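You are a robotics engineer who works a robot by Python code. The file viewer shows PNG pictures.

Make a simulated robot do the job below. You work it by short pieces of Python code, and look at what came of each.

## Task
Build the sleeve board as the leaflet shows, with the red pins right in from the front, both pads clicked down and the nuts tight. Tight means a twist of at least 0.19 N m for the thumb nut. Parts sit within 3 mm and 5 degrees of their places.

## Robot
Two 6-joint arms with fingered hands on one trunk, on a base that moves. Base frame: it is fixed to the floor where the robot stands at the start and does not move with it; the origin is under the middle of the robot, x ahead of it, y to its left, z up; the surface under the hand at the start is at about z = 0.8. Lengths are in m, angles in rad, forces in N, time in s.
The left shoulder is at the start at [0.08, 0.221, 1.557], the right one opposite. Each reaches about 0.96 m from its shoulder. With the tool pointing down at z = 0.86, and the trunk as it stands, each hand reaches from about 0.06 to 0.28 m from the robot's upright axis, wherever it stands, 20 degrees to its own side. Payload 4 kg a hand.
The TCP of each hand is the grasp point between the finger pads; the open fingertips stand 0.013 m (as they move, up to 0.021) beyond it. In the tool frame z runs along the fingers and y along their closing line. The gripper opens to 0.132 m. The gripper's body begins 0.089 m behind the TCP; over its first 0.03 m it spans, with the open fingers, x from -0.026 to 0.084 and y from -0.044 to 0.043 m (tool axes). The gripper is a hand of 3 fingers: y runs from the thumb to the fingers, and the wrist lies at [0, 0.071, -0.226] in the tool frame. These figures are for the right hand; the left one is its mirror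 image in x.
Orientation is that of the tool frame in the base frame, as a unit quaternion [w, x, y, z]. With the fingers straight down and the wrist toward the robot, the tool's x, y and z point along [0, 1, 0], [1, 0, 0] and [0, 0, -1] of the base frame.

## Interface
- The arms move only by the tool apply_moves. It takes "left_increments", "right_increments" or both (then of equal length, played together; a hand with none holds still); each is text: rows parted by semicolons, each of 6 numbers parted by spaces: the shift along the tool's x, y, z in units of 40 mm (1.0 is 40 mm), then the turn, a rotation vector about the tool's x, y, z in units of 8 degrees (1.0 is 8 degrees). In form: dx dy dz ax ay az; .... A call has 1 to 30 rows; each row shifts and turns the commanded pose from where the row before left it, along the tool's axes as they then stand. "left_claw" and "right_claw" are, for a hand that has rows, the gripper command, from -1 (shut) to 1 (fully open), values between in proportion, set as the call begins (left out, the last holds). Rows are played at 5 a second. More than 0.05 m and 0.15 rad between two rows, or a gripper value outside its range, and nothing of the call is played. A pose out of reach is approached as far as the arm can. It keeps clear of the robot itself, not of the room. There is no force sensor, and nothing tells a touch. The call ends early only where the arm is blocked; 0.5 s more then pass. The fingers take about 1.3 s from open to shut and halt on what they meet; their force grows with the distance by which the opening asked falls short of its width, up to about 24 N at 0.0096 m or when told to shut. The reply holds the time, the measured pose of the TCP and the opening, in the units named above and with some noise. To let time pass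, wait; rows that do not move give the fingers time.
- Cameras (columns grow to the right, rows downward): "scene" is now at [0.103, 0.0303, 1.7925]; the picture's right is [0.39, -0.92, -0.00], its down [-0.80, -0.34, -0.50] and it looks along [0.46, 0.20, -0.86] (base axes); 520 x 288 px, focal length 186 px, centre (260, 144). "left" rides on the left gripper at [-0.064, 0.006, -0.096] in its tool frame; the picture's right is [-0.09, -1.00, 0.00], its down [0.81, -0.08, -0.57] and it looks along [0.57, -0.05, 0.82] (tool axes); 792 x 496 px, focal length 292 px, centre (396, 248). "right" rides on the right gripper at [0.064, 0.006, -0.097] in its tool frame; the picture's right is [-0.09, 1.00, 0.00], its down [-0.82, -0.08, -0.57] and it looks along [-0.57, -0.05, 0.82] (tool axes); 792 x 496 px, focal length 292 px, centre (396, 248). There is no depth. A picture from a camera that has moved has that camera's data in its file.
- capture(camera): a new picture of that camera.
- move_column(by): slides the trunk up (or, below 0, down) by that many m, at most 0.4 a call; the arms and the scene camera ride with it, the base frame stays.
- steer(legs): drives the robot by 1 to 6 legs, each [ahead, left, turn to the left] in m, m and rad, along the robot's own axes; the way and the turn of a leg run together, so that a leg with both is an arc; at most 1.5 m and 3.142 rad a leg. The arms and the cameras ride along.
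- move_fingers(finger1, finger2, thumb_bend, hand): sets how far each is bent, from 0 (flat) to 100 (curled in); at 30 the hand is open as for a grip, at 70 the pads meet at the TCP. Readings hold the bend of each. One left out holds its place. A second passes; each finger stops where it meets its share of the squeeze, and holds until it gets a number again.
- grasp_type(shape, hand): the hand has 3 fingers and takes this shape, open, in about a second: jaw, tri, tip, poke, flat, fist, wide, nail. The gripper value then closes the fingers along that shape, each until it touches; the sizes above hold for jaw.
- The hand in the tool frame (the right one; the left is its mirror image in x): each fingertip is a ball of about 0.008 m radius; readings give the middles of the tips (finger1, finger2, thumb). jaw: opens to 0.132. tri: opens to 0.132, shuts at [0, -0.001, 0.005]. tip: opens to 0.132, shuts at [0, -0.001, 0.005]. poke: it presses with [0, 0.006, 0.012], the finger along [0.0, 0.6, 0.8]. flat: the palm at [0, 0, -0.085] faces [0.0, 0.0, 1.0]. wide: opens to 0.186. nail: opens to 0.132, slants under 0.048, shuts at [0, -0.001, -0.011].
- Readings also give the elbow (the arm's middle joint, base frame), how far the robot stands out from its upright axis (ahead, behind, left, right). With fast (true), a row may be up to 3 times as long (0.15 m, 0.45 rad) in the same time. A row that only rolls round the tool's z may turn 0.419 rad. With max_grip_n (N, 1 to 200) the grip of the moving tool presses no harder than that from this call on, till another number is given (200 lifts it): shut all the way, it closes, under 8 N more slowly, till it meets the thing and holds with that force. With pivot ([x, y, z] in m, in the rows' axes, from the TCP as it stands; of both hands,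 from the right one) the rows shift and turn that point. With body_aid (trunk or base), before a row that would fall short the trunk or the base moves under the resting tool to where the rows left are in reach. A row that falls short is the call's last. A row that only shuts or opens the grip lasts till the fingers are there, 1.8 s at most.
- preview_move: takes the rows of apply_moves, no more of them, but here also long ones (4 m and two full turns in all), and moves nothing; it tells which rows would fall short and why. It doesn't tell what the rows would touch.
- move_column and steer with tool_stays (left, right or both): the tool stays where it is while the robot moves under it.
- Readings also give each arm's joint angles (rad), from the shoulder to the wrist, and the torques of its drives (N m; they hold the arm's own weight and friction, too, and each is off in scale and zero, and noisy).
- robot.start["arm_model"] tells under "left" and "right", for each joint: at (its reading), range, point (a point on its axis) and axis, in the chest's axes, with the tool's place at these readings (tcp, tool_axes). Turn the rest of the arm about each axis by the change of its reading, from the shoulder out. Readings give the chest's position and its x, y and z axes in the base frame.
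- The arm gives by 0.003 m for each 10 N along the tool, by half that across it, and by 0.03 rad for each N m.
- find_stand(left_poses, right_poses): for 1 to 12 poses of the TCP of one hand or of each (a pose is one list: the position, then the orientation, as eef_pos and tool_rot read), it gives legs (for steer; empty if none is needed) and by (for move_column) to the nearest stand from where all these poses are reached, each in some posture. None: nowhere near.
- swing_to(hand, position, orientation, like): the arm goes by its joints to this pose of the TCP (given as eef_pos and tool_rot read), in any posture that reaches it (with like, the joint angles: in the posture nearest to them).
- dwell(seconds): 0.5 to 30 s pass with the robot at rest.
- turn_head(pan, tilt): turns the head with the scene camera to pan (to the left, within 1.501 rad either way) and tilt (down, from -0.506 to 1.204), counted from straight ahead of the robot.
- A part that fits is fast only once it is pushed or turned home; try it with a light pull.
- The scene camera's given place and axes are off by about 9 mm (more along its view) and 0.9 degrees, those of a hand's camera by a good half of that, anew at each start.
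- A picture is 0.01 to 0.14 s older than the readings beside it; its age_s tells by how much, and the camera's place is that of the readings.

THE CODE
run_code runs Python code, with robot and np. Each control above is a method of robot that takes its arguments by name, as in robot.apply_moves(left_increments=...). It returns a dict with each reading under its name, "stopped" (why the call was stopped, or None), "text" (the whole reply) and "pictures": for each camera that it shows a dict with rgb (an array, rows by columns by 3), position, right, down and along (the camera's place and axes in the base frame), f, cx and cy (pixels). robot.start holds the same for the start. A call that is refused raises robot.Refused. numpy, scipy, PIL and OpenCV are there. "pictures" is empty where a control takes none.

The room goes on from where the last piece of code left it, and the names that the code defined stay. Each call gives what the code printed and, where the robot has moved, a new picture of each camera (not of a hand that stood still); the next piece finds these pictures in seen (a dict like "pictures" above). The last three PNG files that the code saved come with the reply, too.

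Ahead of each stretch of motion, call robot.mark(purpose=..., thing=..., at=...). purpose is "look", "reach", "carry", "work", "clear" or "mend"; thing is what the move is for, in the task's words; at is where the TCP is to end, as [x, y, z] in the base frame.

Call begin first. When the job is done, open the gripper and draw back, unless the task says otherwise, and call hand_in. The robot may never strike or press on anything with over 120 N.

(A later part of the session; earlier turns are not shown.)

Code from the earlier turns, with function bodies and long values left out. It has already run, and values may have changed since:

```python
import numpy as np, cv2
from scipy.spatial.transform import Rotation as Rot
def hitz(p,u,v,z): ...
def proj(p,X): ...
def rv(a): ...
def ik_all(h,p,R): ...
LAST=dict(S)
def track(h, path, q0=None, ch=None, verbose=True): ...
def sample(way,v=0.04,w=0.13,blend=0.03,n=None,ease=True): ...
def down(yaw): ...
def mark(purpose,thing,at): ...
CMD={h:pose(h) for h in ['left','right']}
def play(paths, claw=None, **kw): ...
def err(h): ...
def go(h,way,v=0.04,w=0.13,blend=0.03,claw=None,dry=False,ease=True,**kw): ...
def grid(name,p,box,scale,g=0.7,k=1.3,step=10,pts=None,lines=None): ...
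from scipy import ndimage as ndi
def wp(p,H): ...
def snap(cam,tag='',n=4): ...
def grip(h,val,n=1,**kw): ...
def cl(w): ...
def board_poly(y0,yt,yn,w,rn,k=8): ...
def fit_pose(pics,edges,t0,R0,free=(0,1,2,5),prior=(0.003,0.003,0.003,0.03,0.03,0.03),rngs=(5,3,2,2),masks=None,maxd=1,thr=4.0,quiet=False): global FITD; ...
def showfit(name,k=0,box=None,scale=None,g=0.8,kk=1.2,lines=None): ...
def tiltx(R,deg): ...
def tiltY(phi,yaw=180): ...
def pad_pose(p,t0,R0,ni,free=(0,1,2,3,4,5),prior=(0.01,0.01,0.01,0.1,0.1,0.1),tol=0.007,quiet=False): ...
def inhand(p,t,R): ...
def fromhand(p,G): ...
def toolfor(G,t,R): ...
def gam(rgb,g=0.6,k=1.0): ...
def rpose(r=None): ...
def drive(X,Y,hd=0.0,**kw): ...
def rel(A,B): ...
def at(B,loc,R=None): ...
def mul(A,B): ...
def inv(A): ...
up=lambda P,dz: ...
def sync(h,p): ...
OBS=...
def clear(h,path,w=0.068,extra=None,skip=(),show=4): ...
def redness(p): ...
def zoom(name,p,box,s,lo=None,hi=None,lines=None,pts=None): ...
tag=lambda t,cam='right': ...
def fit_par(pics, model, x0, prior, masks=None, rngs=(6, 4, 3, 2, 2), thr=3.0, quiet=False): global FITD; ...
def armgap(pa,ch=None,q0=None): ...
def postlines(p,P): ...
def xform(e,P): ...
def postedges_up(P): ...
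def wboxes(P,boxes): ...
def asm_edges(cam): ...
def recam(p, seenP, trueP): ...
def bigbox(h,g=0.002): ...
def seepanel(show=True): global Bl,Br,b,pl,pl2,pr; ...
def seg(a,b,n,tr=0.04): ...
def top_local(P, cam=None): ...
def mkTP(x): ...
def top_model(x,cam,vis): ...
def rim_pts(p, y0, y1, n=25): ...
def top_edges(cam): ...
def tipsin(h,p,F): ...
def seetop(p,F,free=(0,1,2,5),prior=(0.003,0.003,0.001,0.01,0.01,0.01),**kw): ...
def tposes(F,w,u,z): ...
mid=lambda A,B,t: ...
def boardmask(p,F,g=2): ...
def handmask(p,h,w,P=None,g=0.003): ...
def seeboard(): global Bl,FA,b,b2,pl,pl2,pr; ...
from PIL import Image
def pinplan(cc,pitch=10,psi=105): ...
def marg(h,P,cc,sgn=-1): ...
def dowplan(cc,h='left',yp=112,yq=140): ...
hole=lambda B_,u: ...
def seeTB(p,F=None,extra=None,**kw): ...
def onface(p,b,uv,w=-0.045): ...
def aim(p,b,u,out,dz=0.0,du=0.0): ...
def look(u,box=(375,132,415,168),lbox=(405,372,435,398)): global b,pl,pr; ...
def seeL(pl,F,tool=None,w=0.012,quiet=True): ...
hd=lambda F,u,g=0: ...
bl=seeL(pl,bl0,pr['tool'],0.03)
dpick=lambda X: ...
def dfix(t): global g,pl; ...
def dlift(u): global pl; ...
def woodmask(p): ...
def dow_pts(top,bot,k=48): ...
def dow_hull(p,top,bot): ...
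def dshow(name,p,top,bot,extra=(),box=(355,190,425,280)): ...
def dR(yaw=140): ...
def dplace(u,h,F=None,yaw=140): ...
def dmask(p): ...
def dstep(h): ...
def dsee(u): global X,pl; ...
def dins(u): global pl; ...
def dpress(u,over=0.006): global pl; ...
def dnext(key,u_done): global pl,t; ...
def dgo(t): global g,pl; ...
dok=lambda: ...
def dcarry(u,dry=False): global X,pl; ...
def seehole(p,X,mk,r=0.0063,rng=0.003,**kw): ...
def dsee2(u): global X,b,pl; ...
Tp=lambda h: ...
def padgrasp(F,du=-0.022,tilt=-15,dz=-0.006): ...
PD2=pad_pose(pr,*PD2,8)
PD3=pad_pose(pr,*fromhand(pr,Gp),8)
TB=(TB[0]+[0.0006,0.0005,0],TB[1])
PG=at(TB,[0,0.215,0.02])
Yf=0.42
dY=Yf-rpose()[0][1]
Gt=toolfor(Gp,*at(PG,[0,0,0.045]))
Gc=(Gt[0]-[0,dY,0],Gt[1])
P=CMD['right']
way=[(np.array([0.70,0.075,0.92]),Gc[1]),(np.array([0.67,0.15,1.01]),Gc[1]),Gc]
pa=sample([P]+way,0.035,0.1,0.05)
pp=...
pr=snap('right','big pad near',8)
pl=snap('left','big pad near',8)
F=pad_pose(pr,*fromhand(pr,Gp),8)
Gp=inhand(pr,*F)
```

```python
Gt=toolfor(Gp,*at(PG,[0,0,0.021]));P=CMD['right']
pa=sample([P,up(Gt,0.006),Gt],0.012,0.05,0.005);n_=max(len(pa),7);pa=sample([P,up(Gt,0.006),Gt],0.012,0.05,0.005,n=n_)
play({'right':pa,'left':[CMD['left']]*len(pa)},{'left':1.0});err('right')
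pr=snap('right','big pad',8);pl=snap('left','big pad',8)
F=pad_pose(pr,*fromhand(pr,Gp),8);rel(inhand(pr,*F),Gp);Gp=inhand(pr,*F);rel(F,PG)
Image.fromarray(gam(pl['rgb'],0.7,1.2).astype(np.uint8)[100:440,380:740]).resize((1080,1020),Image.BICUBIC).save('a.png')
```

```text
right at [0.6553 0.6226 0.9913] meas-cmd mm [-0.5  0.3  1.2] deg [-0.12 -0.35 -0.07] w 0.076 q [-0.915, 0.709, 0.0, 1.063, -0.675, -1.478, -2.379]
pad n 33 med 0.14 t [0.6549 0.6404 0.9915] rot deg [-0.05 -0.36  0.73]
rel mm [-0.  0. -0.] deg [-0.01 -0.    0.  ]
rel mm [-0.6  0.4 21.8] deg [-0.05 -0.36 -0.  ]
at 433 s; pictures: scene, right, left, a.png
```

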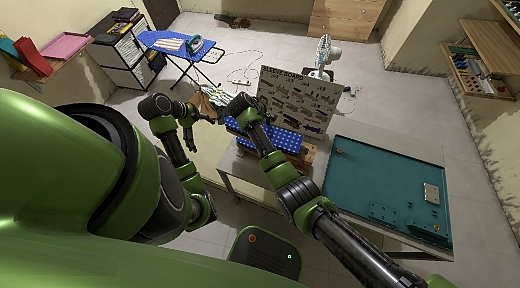

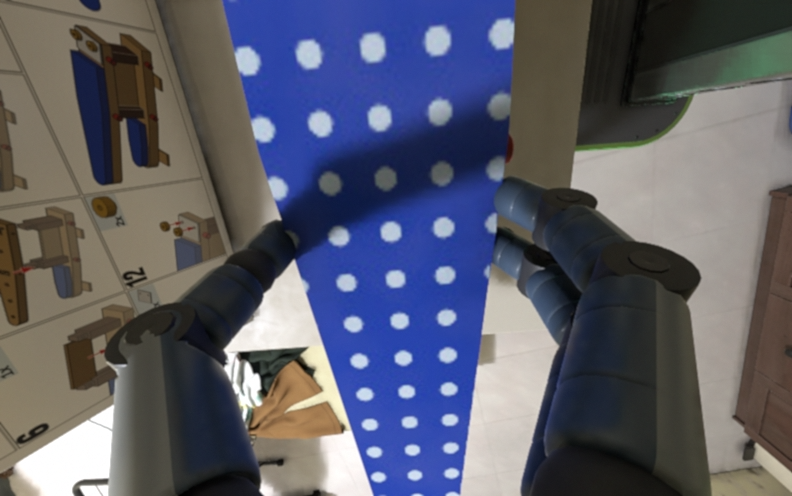

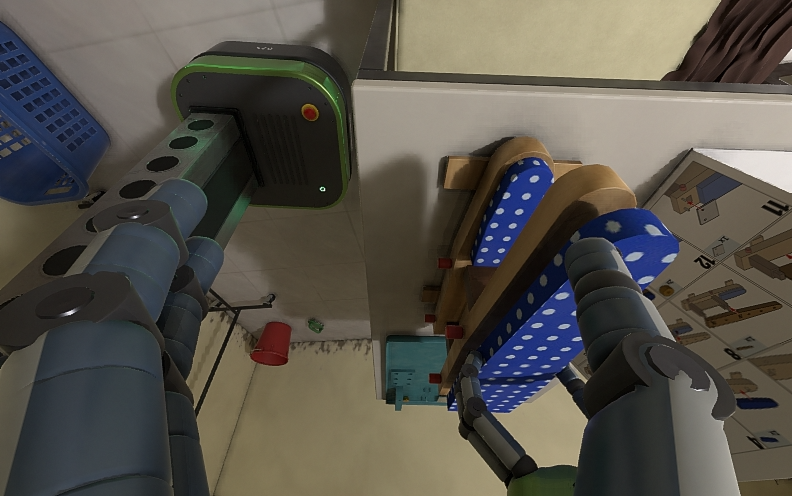

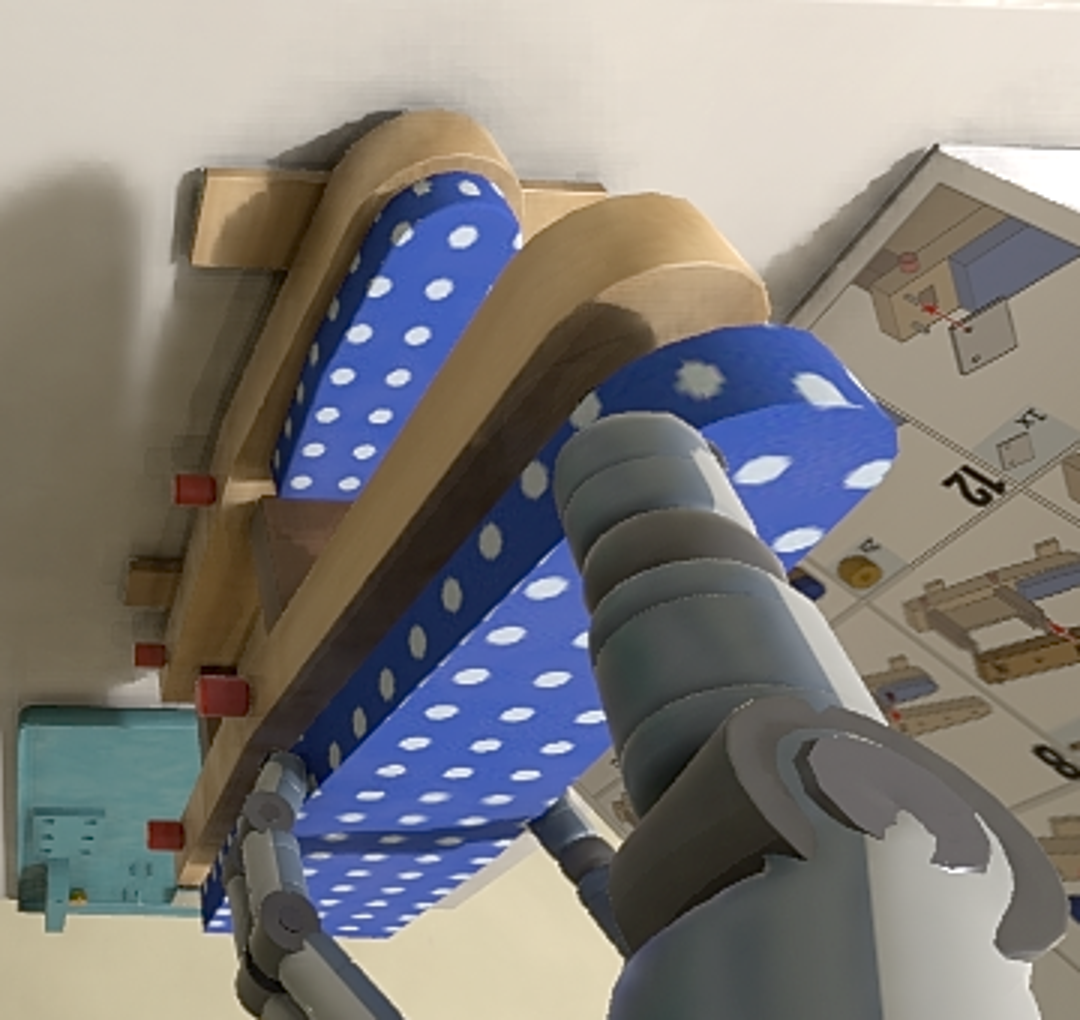

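```python
def outline_edges(y0,yt,yn,t):
    def f(cam):
        poly=board_poly(y0,yt,yn,0.045,0.025);e=[]
        for a,b_ in zip(poly,poly[1:]+poly[:1]):
            tt=np.subtract(b_,a);n_=max(3,int(np.linalg.norm(tt)/0.003))
            x,T=seg([*a,0],[*b_,0],n_);e+=list(zip(x,T))
            if np.array([tt[1],-tt[0]])@(cam[:2]-np.array(a))>0.02*np.linalg.norm(tt):
                x,T=seg([*a,-t],[*b_,-t],n_);e+=list(zip(x,T))
        return e
    return f
pad_edges=outline_edges(-0.185,-0.055,0.160,0.02);brd_edges=outline_edges(-0.04,0.16,0.375,0.025)
def padmask(p,F,g=2):
    pol=np.array(board_poly(-0.185,-0.055,0.160,0.045,0.025));W=F[0]+np.vstack([np.c_[pol,np.full(len(pol),z)] for z in (0,-0.02)])@F[1].T
    W=W[(W-p['position'])@p['along']>0.01];m=np.zeros((496,792),np.uint8);cv2.fillConvexPoly(m,cv2.convexHull(proj(p,W).round().astype(np.int32)),1);return ndi.binary_dilation(m>0,iterations=g)
def seepad(snapit=True,w=0.08):
    global pr,pl,F,Gp,bl,Fl
    if snapit: pr=snap('right','big pad',8);pl=snap('left','big pad',8)
    F=pad_pose(pr,*fromhand(pr,Gp),8,quiet=True);print('in hand',end=' ');rel(inhand(pr,*F),Gp);Gp=inhand(pr,*F)
    fm=np.zeros((496,792),np.uint8);cv2.fillPoly(fm,[np.array([(560,250),(575,233),(612,233),(640,275),(690,345),(740,390),(735,496),(575,496),(580,370),(575,320)])],1)
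    hm=handmask(pl,'right',w,pr['tool'])|(fm>0)
    bl=fit_pose([pl],brd_edges,*TB,free=(0,1,2,5),prior=(0.003,0.003,0.001,1,1,0.01),masks=[hm|padmask(pl,F,3)|ndi.binary_dilation(redness(pl)>0.3,iterations=3)],thr=2.5,rngs=(5,3,2,2));FA=FITD[0]
    F0=mul(bl,mul(inv(TB),F))
    Fl=fit_pose([pl],pad_edges,*F0,free=(0,1,2,3,5),prior=(0.003,0.003,0.001,0.004,1,0.01),masks=[hm],thr=2.5,rngs=(5,3,2,2))
    Fd=pad_pose(pl,*Fl,8,free=(0,1,2,5),prior=(0.003,0.003,0.0005,1,1,0.01))
    for nm,A,B_ in (('kin ',F,TB),('edge',Fl,bl),('dots',Fd,bl)):
        print(nm,[((at(A,[0,u-0.215,-0.02])[0]-at(B_,[0,u,0])[0])@B_[1]*1e3).round(1).tolist() for u in (0.08,0.36)],np.degrees(Rot.from_matrix(B_[1].T@A[1]).as_rotvec()).round(2))
    FITD[0]=(pl,np.vstack([FITD[0][1],FA[1]]),np.vstack([FITD[0][2],FA[2]]));showfit('b.png',g=0.6)
seepad(False)
```

```text
in hand rel mm [-0.  0.  0.] deg [-0. -0. -0.]
fit d mm [-1.87  0.89  2.34] deg [ 0.    0.   -0.12] n 270 inl 242 med 0.16 sd [0.79 0.86 1.3  1.07]
fit d mm [ 3.51 -2.16 -4.72] deg [-0.07  0.   -0.07] n 190 inl 159 med 0.18 sd [0.68 0.74 0.64 3.62 4.07]
pad n 34 med 0.12 t [0.6552 0.641  0.9907] rot deg [-0.12 -0.36  0.61]
kin  [[-0.5, 0.4, 21.9], [-0.5, 0.4, 21.6]] [-0.05 -0.36 -0.  ]
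edge [[2.8, -1.8, 17.3], [3.2, -1.8, 16.7]] [-0.12 -0.36 -0.07]
dots [[1.2, 0.0, 19.0], [1.2, 0.0, 18.4]] [-0.12 -0.36  0.01]
at 433 s; pictures: b.png
```

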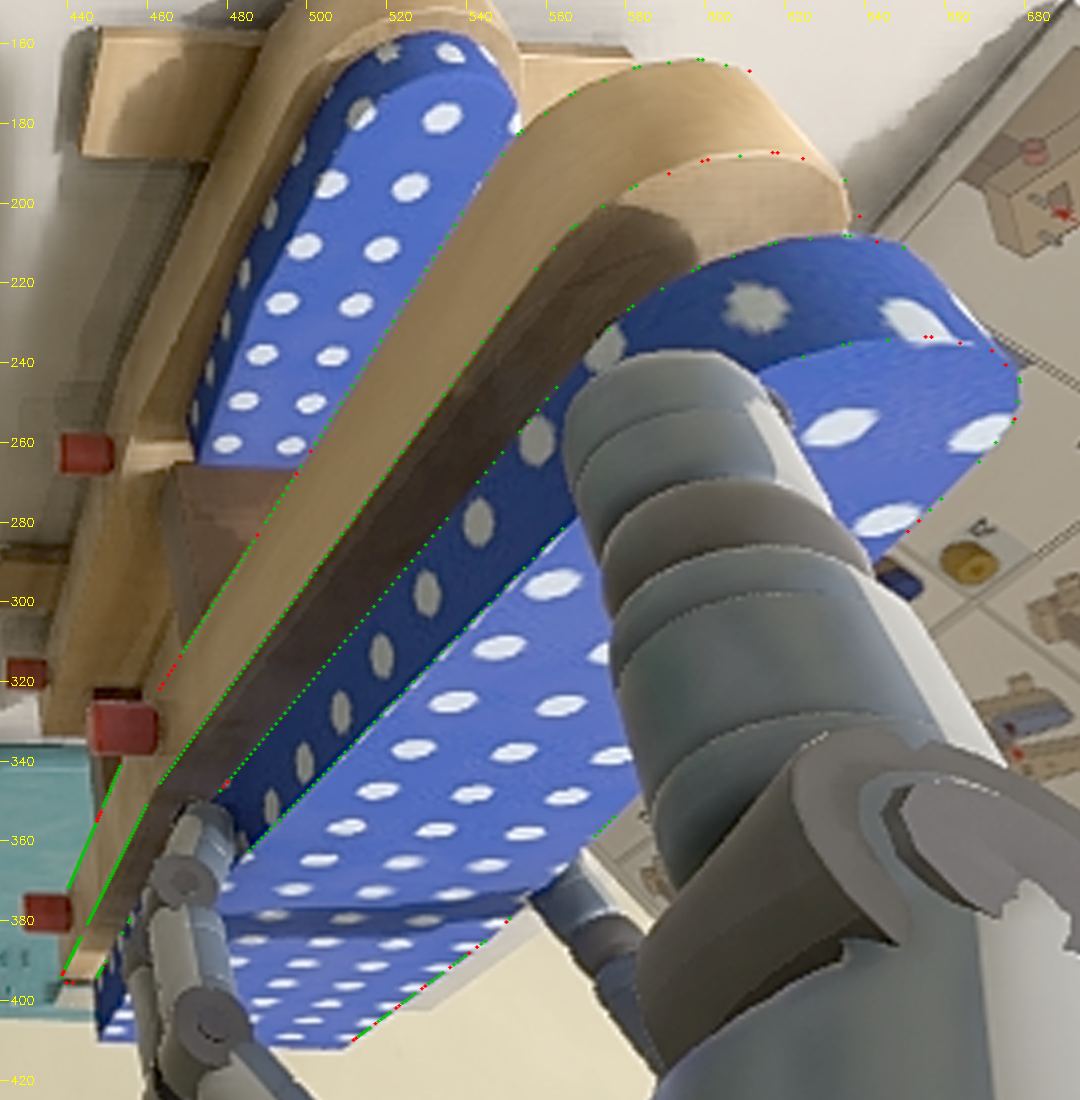

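```python
P=CMD['right'];Rn=rv(TB[1]@np.radians([0.05,0.3,0]))@P[1];c_=np.array([0.0007,-0.0004,0])
print(LAST['right_joint torques'])
go('right',[(P[0]+c_-[0,0,0.003],Rn),(P[0]+c_-[0,0,0.012],Rn)],v=0.004,blend=0.001);print(LAST['right_joint torques'])
seepad()
```

```text
[1.89, 30.38, -0.07, 10.74, -1.09, 0.44, 0.16]
right n 5 unreach 0 min margin 0.55 max jump 0.03 end [-0.9   0.72  0.    1.   -0.67 -1.44 -2.36]
right at [0.6548 0.6228 0.9791] meas-cmd mm [-1.7  0.9  1. ] deg [-0.26 -0.13  0.02] w 0.076 q [-0.913, 0.712, 0.0, 1.023, -0.672, -1.456, -2.361]
[2.0, 31.37, -0.05, 10.8, -1.16, 0.47, 0.27]
in hand rel mm [ 0. -0.  0.] deg [ 0.01 -0.   -0.  ]
fit d mm [-2.22  1.05  3.  ] deg [ 0.   0.  -0.1] n 250 inl 221 med 0.17 sd [0.82 0.97 1.39 1.16]
fit d mm [ 3.91 -2.07 -5.33] deg [-0.06  0.   -0.02] n 198 inl 164 med 0.21 sd [0.8  0.64 0.8  4.   4.54]
pad n 32 med 0.07 t [0.6547 0.641  0.9788] rot deg [-0.29  0.23  0.65]
kin  [[-1.3, 0.2, 10.2], [-1.0, 0.2, 9.1]] [-0.23  0.23 -0.05]
edge [[2.5, -1.9, 5.0], [2.9, -1.9, 3.6]] [-0.29  0.23 -0.08]
dots [[1.0, -0.2, 6.7], [1.0, -0.2, 5.3]] [-0.29  0.23  0.02]
at 435 s; pictures: scene, right, b.png
```

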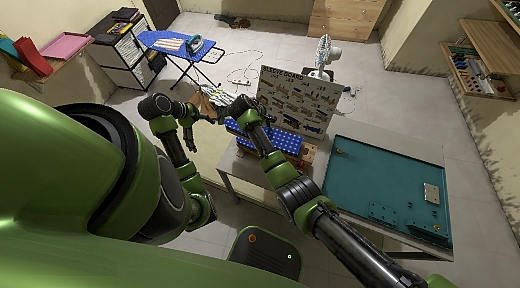

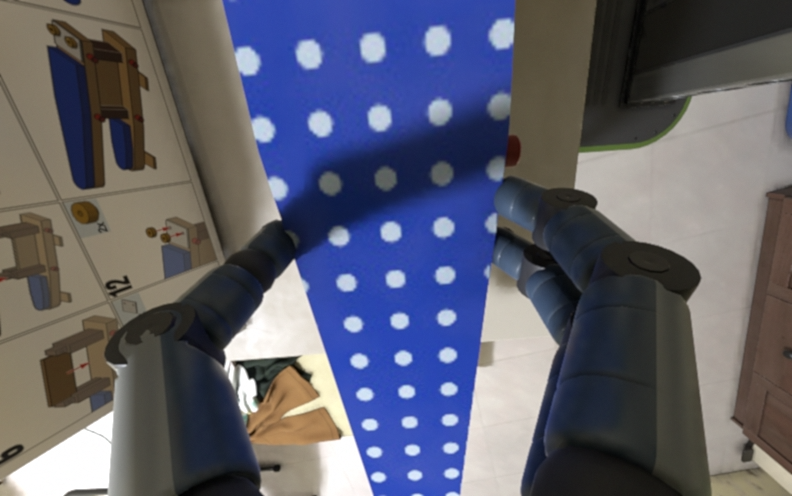

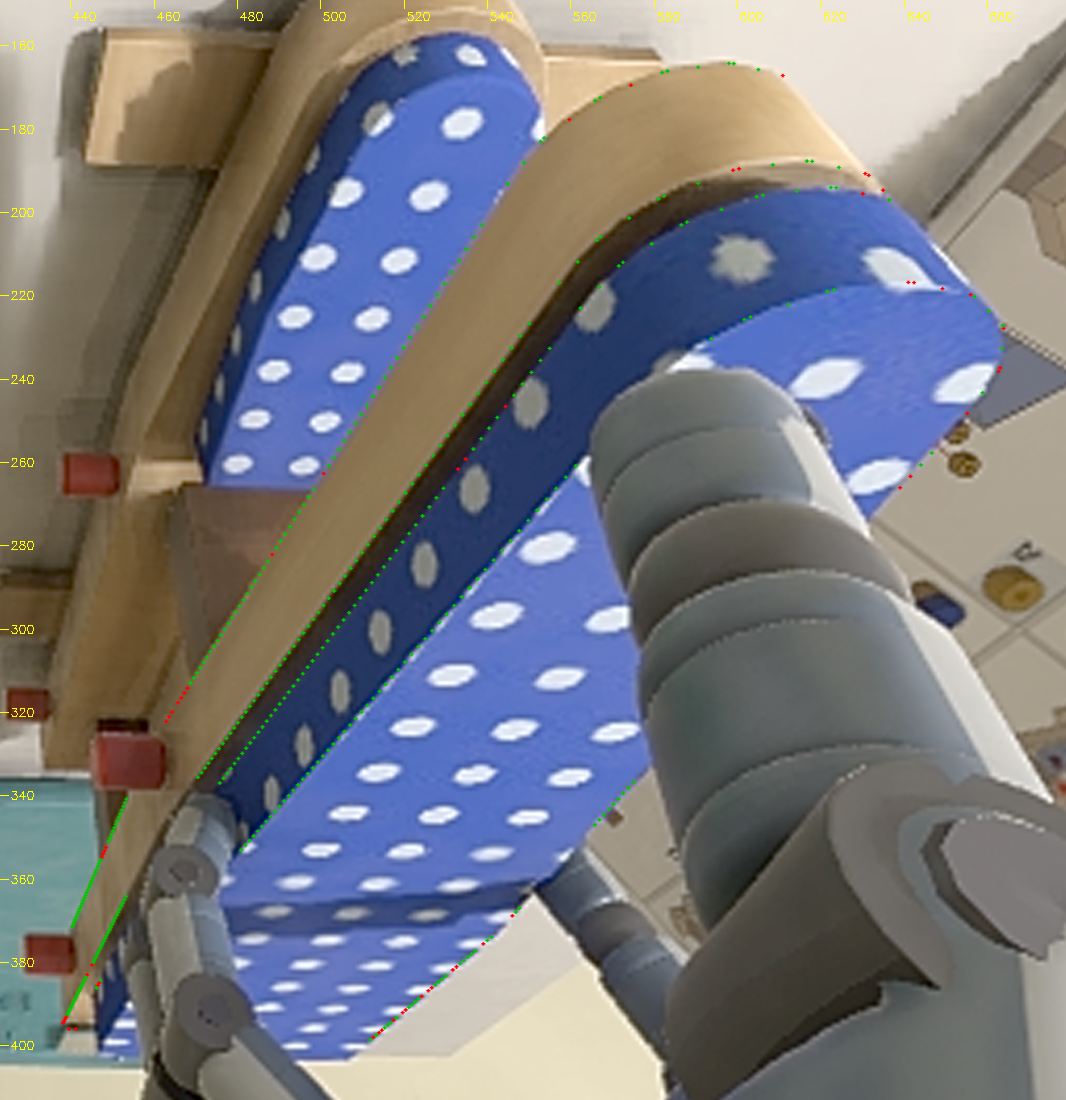

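```python
P=CMD['right'];mark('work','big pad',P[0]-[0,0,0.01])
go('right',[(P[0]+[0.0006,0,-0.0175],P[1])],v=0.005);print(LAST['right_joint torques'])
seepad()
```

```text
right n 6 unreach 0 min margin 0.57 max jump 0.03 end [-0.9   0.72  0.    0.95 -0.67 -1.4  -2.33]
right at [0.6556 0.6253 0.9682] meas-cmd mm [-1.5  3.3  7.6] deg [-0.28 -0.31 -0.12] w 0.0754 q [-0.911, 0.724, 0.0, 0.969, -0.675, -1.422, -2.337]
[2.65, 19.54, -0.23, 5.78, 0.49, 1.12, 0.92]
in hand rel mm [-0.3 -0.   0.7] deg [-0.74  0.06 -0.08]
fit d mm [ 0.48  3.51 -0.02] deg [ 0.    0.   -0.02] n 144 inl 118 med 0.19 sd [0.6  0.65 0.97 1.27]
fit d mm [ 1.21 -5.26 -0.27] deg [-0.7   0.   -0.87] n 196 inl 178 med 0.18 sd [0.79 0.65 0.77 7.24 7.74]
pad n 32 med 0.4 t [0.6574 0.6399 0.9691] rot deg [-1.69  0.18  0.13]
kin  [[-0.7, 2.3, 2.3], [-0.1, 2.3, -2.5]] [-0.99  0.18 -0.13]
edge [[-1.7, -3.1, 3.7], [3.2, -3.3, -4.6]] [-1.69  0.2  -1.  ]
dots [[-0.2, -4.1, 3.4], [2.7, -4.3, -4.8]] [-1.69  0.19 -0.59]
at 436 s; pictures: scene, right, b.png
```

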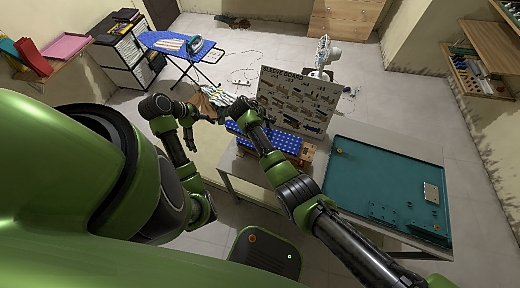

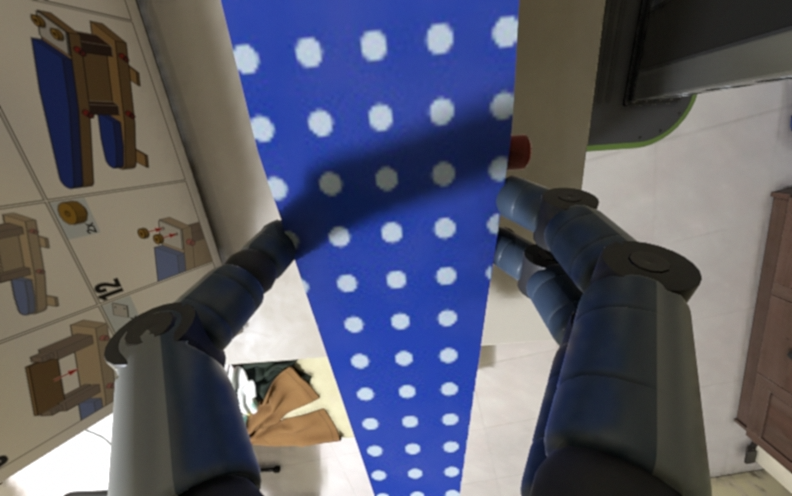

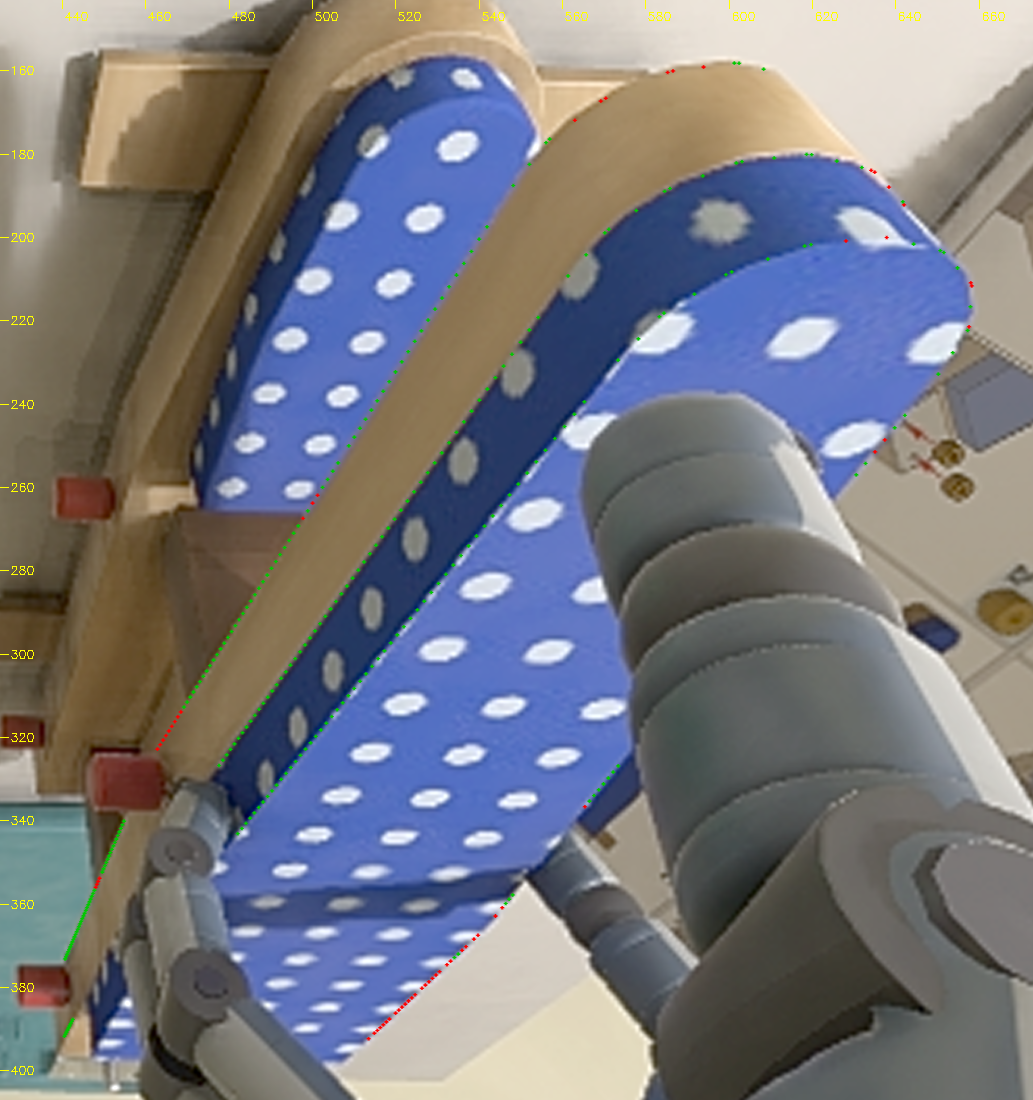

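```python
P=CMD['right']
play({'right':[up(P,z) for z in (-0.002,-0.0045,-0.0045)]});err('right');print(LAST['right_joint torques'])
pr=snap('right','big pad pressed',8);F=pad_pose(pr,*fromhand(pr,Gp),8);rel(inhand(pr,*F),Gp);Gp=inhand(pr,*F);rel(F,PG);print(tipsin('right',pr,F))
plP=snap('left','big pad pressed',8)
```

```text
right at [0.6558 0.6253 0.9677] meas-cmd mm [-1.3  3.4 11.6] deg [-0.19 -0.24 -0.13] w 0.0758 q [-0.911, 0.728, 0.0, 0.962, -0.675, -1.419, -2.334]
[3.37, 12.86, 0.02, 3.79, 1.13, 1.13, 0.93]
pad n 33 med 0.13 t [0.6551 0.6427 0.9696] rot deg [-0.99  0.16  0.54]
rel mm [-0.2  0.   0.4] deg [-0.08  0.01 -0.03]
rel mm [-0.4  2.7 -0.1] deg [-0.99  0.16 -0.19]
[[-47.7 -29.9  -2.8]
 [-46.1  -6.7  -9. ]
 [ 47.3 -18.5  -6.3]]
at 437 s; pictures: scene
```

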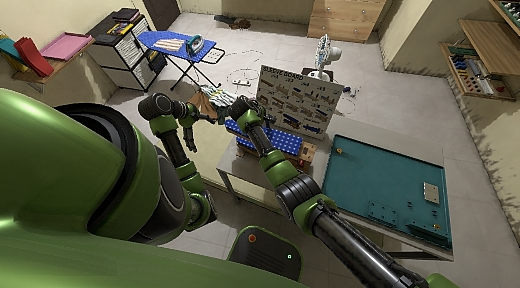

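```python
P=CMD['right']
play({'right':[up(P,z) for z in (0.004,0.009,0.012,0.0145,0.0158)]});err('right');print(LAST['right_joint torques'])
pr=snap('right','big pad pulled',8);pl=snap('left','big pad pulled',8);F=pad_pose(pr,*fromhand(pr,Gp),8);rel(inhand(pr,*F),Gp);Gp=inhand(pr,*F);rel(F,PG)
a=grid(None,plP,(425,150,665,410),3.2,g=0.6,step=20);b_=grid(None,pl,(425,150,665,410),3.2,g=0.6,step=20);Image.fromarray(np.hstack([a,b_])).save('a.png')
```

```text
right at [0.6554 0.6228 0.9695] meas-cmd mm [-1.7  0.9 -2.4] deg [-0.26 -0.15 -0.14] w 0.0761 q [-0.911, 0.712, 0.0, 1.002, -0.674, -1.438, -2.347]
[1.75, 34.07, 0.16, 12.72, -1.75, 0.36, -0.04]
pad n 33 med 0.14 t [0.6547 0.6402 0.9703] rot deg [0.05 0.01 0.61]
rel mm [-0.  -0.1 -1. ] deg [ 1.12 -0.23  0.04]
rel mm [-0.8  0.2  0.6] deg [ 0.05  0.01 -0.11]
at 438 s; pictures: scene, a.png
```

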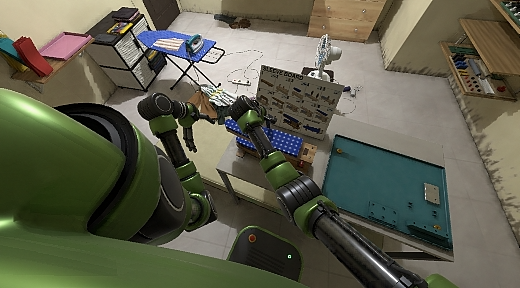

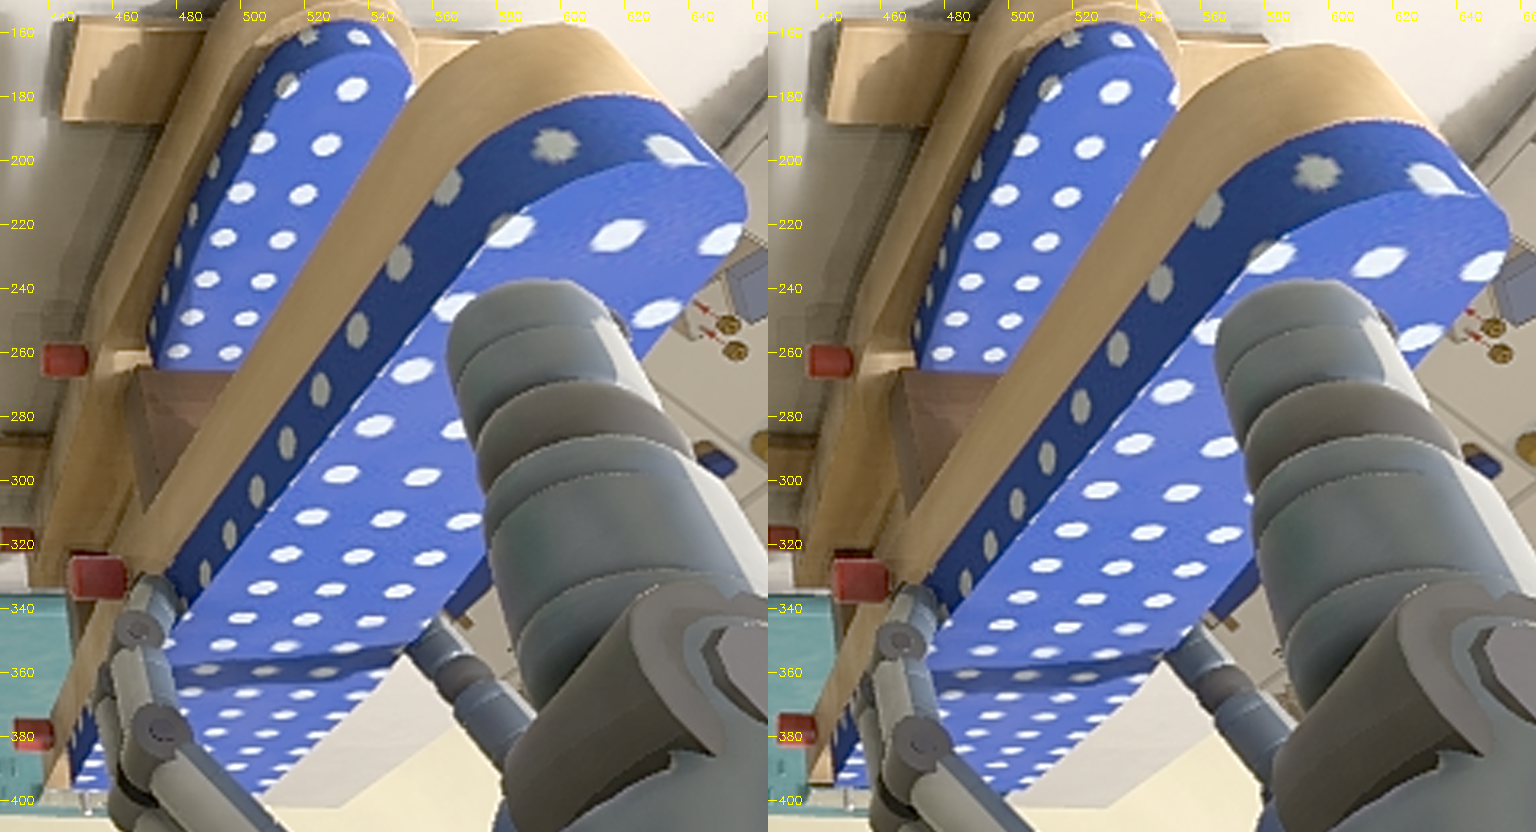

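```python
p4=tag('at pin 4');zoom('a.png',p4,(355,262,425,352),13,lo=0,hi=140)
c1=hitz(p4,400.3,343.6,0.8238);s1=hitz(p4,389.8,316.3,0.804);Ld=(s1-c1)/0.0198;print('light per mm',Ld)
s2=hitz(p4,380.6,279.3,0.804)
for z in (0.808,0.811,0.814,0.817): 
    c2=hitz(p4,387.8,296.6,z);print(z,c2,(c2+Ld*(z-0.804)-s2)*1e3)
p1=tag('at panel');s2=hitz(p1,287.5,50.7,0.804)
for z in (0.808,0.811,0.814,0.817): 
    c2=hitz(p1,263.8,77.3,z);print(z,c2,(c2+Ld*(z-0.804)-s2)*1e3)
pz=tag('parked over plate');zoom('b.png',pz,(385,195,485,315),9,lo=0,hi=200)
```

```text
light per mm [-0.8852 -1.0355 -1.    ]
0.808 [ 0.7159 -0.1424  0.808 ] [13.9952 11.0019  0.    ]
0.811 [ 0.712  -0.1442  0.811 ] [7.4597 6.1753 0.    ]
0.814 [ 0.7082 -0.1459  0.814 ] [0.9242 1.3486 0.    ]
0.817 [ 0.7043 -0.1476  0.817 ] [-5.6113 -3.4781  0.    ]
0.808 [ 0.7142 -0.2065  0.808 ] [8.5518 6.582  0.    ]
0.811 [ 0.7132 -0.2059  0.811 ] [4.904  4.0836 0.    ]
0.814 [ 0.7122 -0.2053  0.814 ] [1.2563 1.5852 0.    ]
0.817 [ 0.7112 -0.2047  0.817 ] [-2.3915 -0.9132  0.    ]
at 438 s; pictures: a.png, b.png
```

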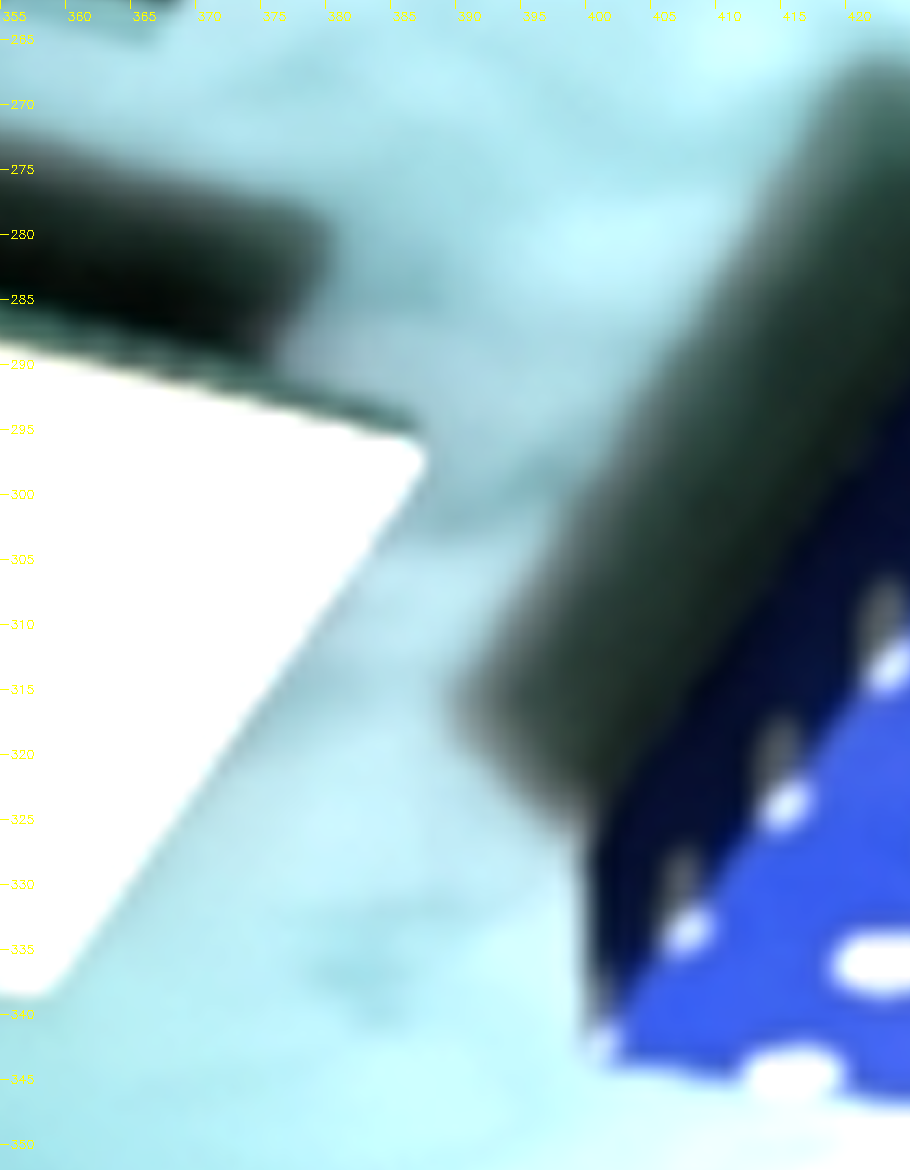

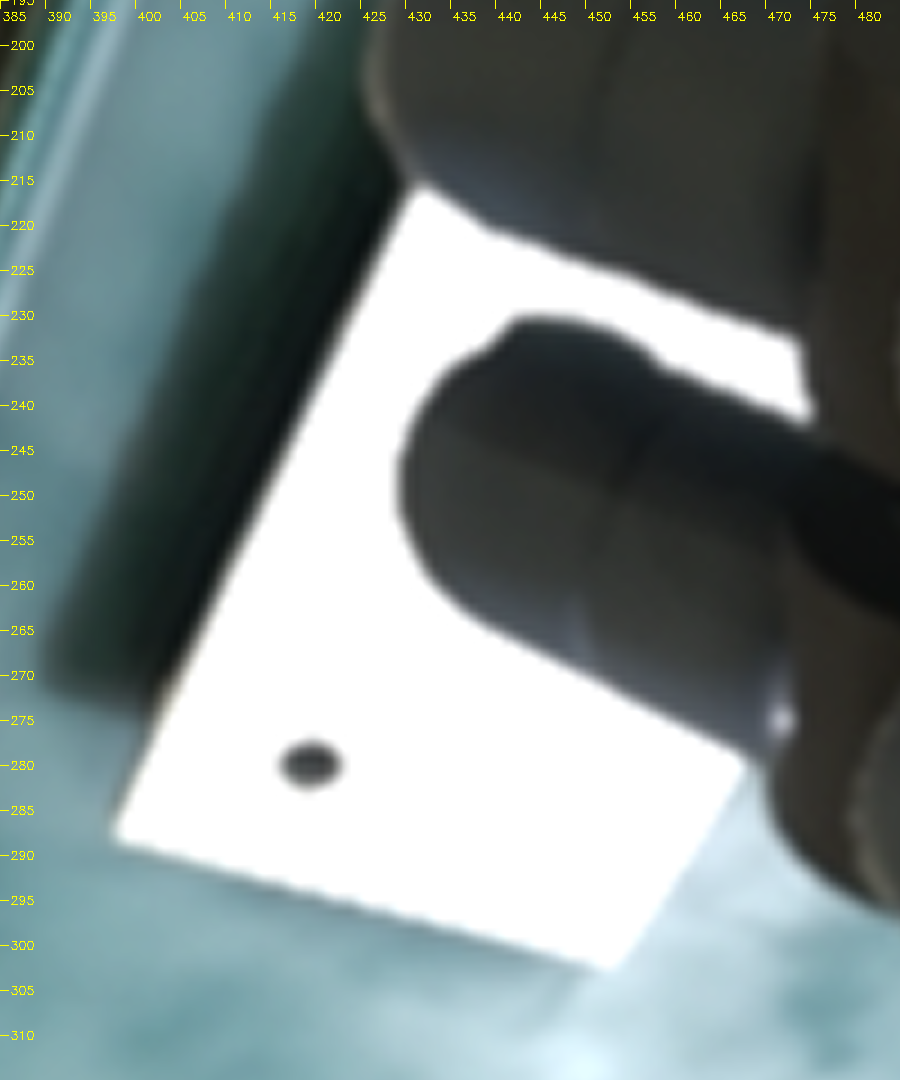

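```python
ST=[at(TB,[w_,-0.0235,0])[0] for w_ in (-0.027,0.027)];print(ST)
def yawrange(h,X,cc,tilt=0,mm=0.06):
    ys=np.arange(-200,400,8);ok=[]
    for y in ys:
        s=[(q,g) for q,g in ik_all(h,X-cc,tiltx(down(y),tilt)) if q[3]>0.35 and q[5]<-0.2 and g>mm];ok.append(s[0][0][6] if s else None)
    best=(0,0,0);i=0
    while i<len(ys):
        if ok[i] is None: i+=1;continue
        j=i
        while j+1<len(ys) and ok[j+1] is not None and abs(ok[j+1]-ok[j])<0.8: j+=1
        if ys[j]-ys[i]>best[0]: best=(int(ys[j]-ys[i]),int(ys[i]),int(ys[j]))
        i=j+1
    return best
import time;t0=time.time()
for z in (1.44,1.52,1.58):
    print(z,[(Y,yawrange('right',ST[0]+[0,0,0.018],np.array([0.126,Y,z]))) for Y in (0.2,0.3,0.4,0.5,0.63)])
print(time.time()-t0)
```

```text
[array([0.6315, 0.4012, 0.9497]), array([0.6855, 0.4019, 0.9497])]
1.44 [(0.2, (88, -120, -32)), (0.3, (80, -128, -48)), (0.4, (72, -136, -64)), (0.5, (72, -152, -80)), (0.63, (72, 96, 168))]
1.52 [(0.2, (104, 112, 216)), (0.3, (104, 104, 208)), (0.4, (88, -136, -48)), (0.5, (88, -152, -64)), (0.63, (88, 80, 168))]
1.58 [(0.2, (80, -128, -48)), (0.3, (152, 56, 208)), (0.4, (112, -144, -32)), (0.5, (104, -152, -48)), (0.63, (104, 64, 168))]
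0.230637788772583
at 438 s; pictures: none, as the robot has not moved
```

```python
for tilt in (-10,-5,0,5,10):
    for z in (1.52,1.58):
        print(tilt,z,[(Y,[yawrange('right',S+[0,0,0.018],np.array([0.126,Y,z]),tilt)[0] for S in ST]) for Y in (0.22,0.26,0.3,0.34,0.38,0.45)])
```

```text
-10 1.52 [(0.22, [128, 104]), (0.26, [112, 328]), (0.3, [104, 128]), (0.34, [104, 120]), (0.38, [96, 104]), (0.45, [88, 96])]
-10 1.58 [(0.22, [120, 32]), (0.26, [336, 88]), (0.3, [144, 152]), (0.34, [128, 336]), (0.38, [120, 160]), (0.45, [120, 128])]
-5 1.52 [(0.22, [328, 88]), (0.26, [112, 120]), (0.3, [96, 128]), (0.34, [96, 112]), (0.38, [88, 104]), (0.45, [96, 96])]
-5 1.58 [(0.22, [96, 48]), (0.26, [144, 80]), (0.3, [152, 104]), (0.34, [128, 144]), (0.38, [120, 336]), (0.45, [112, 120])]
0 1.52 [(0.22, [120, 80]), (0.26, [112, 104]), (0.3, [104, 128]), (0.34, [96, 112]), (0.38, [96, 104]), (0.45, [88, 88])]
0 1.58 [(0.22, [88, 48]), (0.26, [112, 72]), (0.3, [152, 96]), (0.34, [120, 112]), (0.38, [112, 144]), (0.45, [104, 120])]
5 1.52 [(0.22, [104, 72]), (0.26, [112, 96]), (0.3, [104, 112]), (0.34, [96, 112]), (0.38, [96, 104]), (0.45, [88, 96])]
5 1.58 [(0.22, [80, 48]), (0.26, [96, 72]), (0.3, [120, 80]), (0.34, [120, 96]), (0.38, [112, 112]), (0.45, [104, 128])]
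10 1.52 [(0.22, [96, 72]), (0.26, [112, 88]), (0.3, [96, 96]), (0.34, [96, 112]), (0.38, [88, 104]), (0.45, [88, 96])]
10 1.58 [(0.22, [80, 48]), (0.26, [88, 72]), (0.3, [104, 80]), (0.34, [120, 88]), (0.38, [112, 104]), (0.45, [104, 120])]
at 438 s; pictures: none, as the robot has not moved
```

```python
OBS['bpad']=(PG,(-0.045,-0.185,-0.02),(0.045,0.185,0))
for k in ('d1','d2','d3','d4'): OBS.pop(k,None)
P=CMD['right'];L=CMD['left']
RR_=(at(TB,[0,0.08,0.0335])[0],tiltx(tiltY(-3,178),-1));LL_=(at(TB,[0,0.345,0.0335])[0],tiltx(tiltY(-4,160),-1))
r1=[up(P,-0.003),up(P,-0.003),up(P,-0.003),up(P,0.003),up(P,0.015),up(P,0.03)]
l1=[L]*3+sample([L,(L[0]+[0.02,-0.005,0.0],L[1])],n=3,ease=False)
r2=sample([r1[-1],up(RR_,0.02),up(RR_,0.004)],0.02,0.1,0.015,n=9)+[up(RR_,z) for z in (0.0,-0.003,-0.006,-0.008,-0.008)]
l2=sample([l1[-1],up(LL_,0.025),up(LL_,0.004)],0.02,0.1,0.015,n=9)+[up(LL_,z) for z in (-0.001,-0.006,-0.010,-0.012,-0.012)]
track('right',r1+r2);track('left',l1+l2);clear('left',l1+l2[:8],w=0.02);clear('right',r2[:8],w=0.06);armgap({'right':r1+r2,'left':l1+l2})
```

```text
right n 20 unreach 0 min margin 0.48 max jump 0.10 end [-0.7   0.39  0.    1.58 -0.47 -1.45 -2.5 ]
left n 20 unreach 0 min margin 0.21 max jump 0.06 end [ 0.42  0.18  0.    1.86  0.49 -1.54  2.52]
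clear [('bpad', 11, 13.0, 5), ('top', 31, 13.0, 5), ('spad', 121, 13.0, 10), ('leaflet', 130, 13.0, 12)]
clear [('bpad', 10, 7.0, 10), ('top', 30, 7.0, 10), ('ten1', 41, 1.5, 5), ('h3', 43, 1.5, 5)]
arm gap mm [112 112 112 110 110 112 114 116 119 123 127 133 140 147 147 146 146 146 146 146]
at 438 s; pictures: none, as the robot has not moved
```

```python
mark('work','big pad',RR_[0])
play({'right':r1,'left':l1},{'right':cl(0.1),'left':cl(0.004)});print(LAST['right_grip_width'],LAST['left_grip_width'],LAST['right_joint torques'],LAST['left_joint torques'])
play({'right':r2,'left':l2},{'right':cl(0.004)});err('right');err('left');print(LAST['right_joint torques'],LAST['left_joint torques'])
pr=snap('right','pad ends pressed',8);pl=snap('left','pad ends pressed',8)
print(tipsin('right',pr,PG),tipsin('left',pl,PG))
```

```text
0.0972 0.0838 [1.9, 28.51, -0.18, 10.73, -0.9, 0.34, 0.17] [-0.37, 11.37, -1.58, 6.28, 0.3, 0.29, 0.07]
right at [0.6573 0.5059 0.9865] meas-cmd mm [ 0.1  0.9 11.3] deg [ 0.12 -0.91  0.04] w 0.03 q [-0.709, 0.387, 0.0, 1.602, -0.478, -1.473, -2.503]
left at [0.6512 0.7732 0.9789] meas-cmd mm [-2.7  3.2  7.7] deg [ 0.28 -0.69  0.25] w 0.0051 q [0.429, 0.176, 0.0, 1.883, 0.497, -1.559, 2.52]
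[2.09, 6.13, 0.1, 1.64, 0.59, -0.17, 0.29] [-1.65, 6.43, -1.6, 0.77, -0.14, -0.59, 0.16]
[[ -16.8 -144.9   12.6]
 [ -21.4 -121.7   12.7]
 [  25.  -135.9   13.9]] [[ -4.6 146.5   7.3]
 [-10.3 123.    6.6]
 [ -0.3 132.3  10.3]]
at 444 s; pictures: scene, right, left
```

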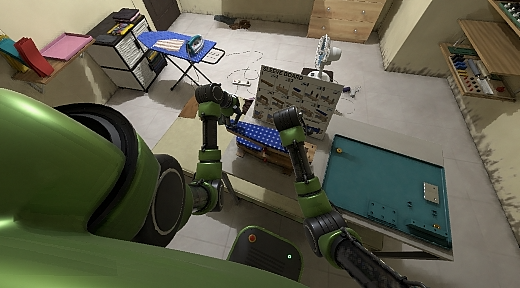

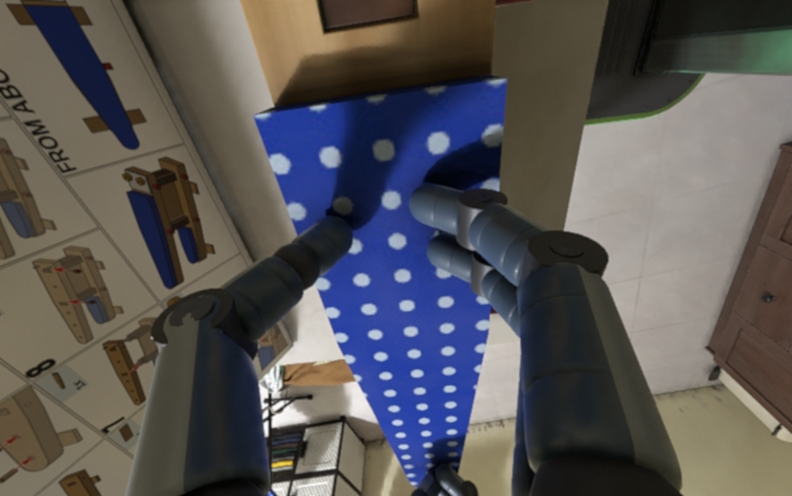

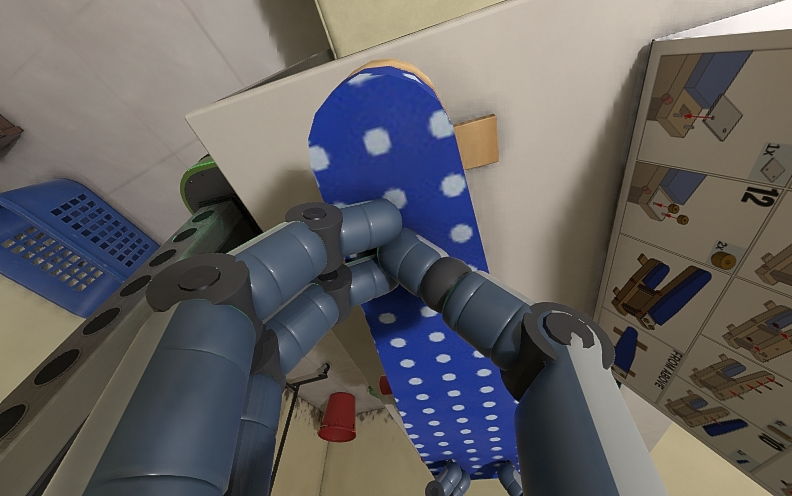

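```python
print(LAST['right_fingertips'],LAST['left_fingertips'])
Fr=pad_pose(pr,*PG,8);rel(Fr,PG);print(tipsin('right',pr,Fr))
Fl=pad_pose(pl,*PG,8);rel(Fl,PG);print(tipsin('left',pl,Fl))
zoom('a.png',pr,(230,0,530,150),5,lo=0,hi=200,lines=[proj(pr,np.array([at(Fr,[w_,-0.185,-0.02])[0] for w_ in (-0.045,0.045)]))])
```

```text
[[0.0112, 0.0162, 0.0051], [-0.0117, 0.022, 0.0038], [0.0003, -0.0251, 0.0032]] [[-0.0119, 0.007, 0.0013], [0.012, 0.0041, 0.0035], [0.0, -0.002, -0.001]]
pad n 37 med 0.1 t [0.6553 0.6407 0.9699] rot deg [-1.16  0.1   0.29]
rel mm [-0.2  0.7  0.2] deg [-1.16  0.11 -0.44]
[[ -15.5 -145.9    9.3]
 [ -20.3 -122.7   10. ]
 [  26.3 -136.6   10.9]]
pad n 30 med 0.06 t [0.656  0.6426 0.9701] rot deg [-0.97  0.14  0.18]
rel mm [0.6 2.5 0.4] deg [-0.97  0.15 -0.54]
[[ -6.5 143.8   9.4]
 [-12.1 120.3   8.2]
 [ -2.1 129.6  12.1]]
at 444 s; pictures: a.png
```

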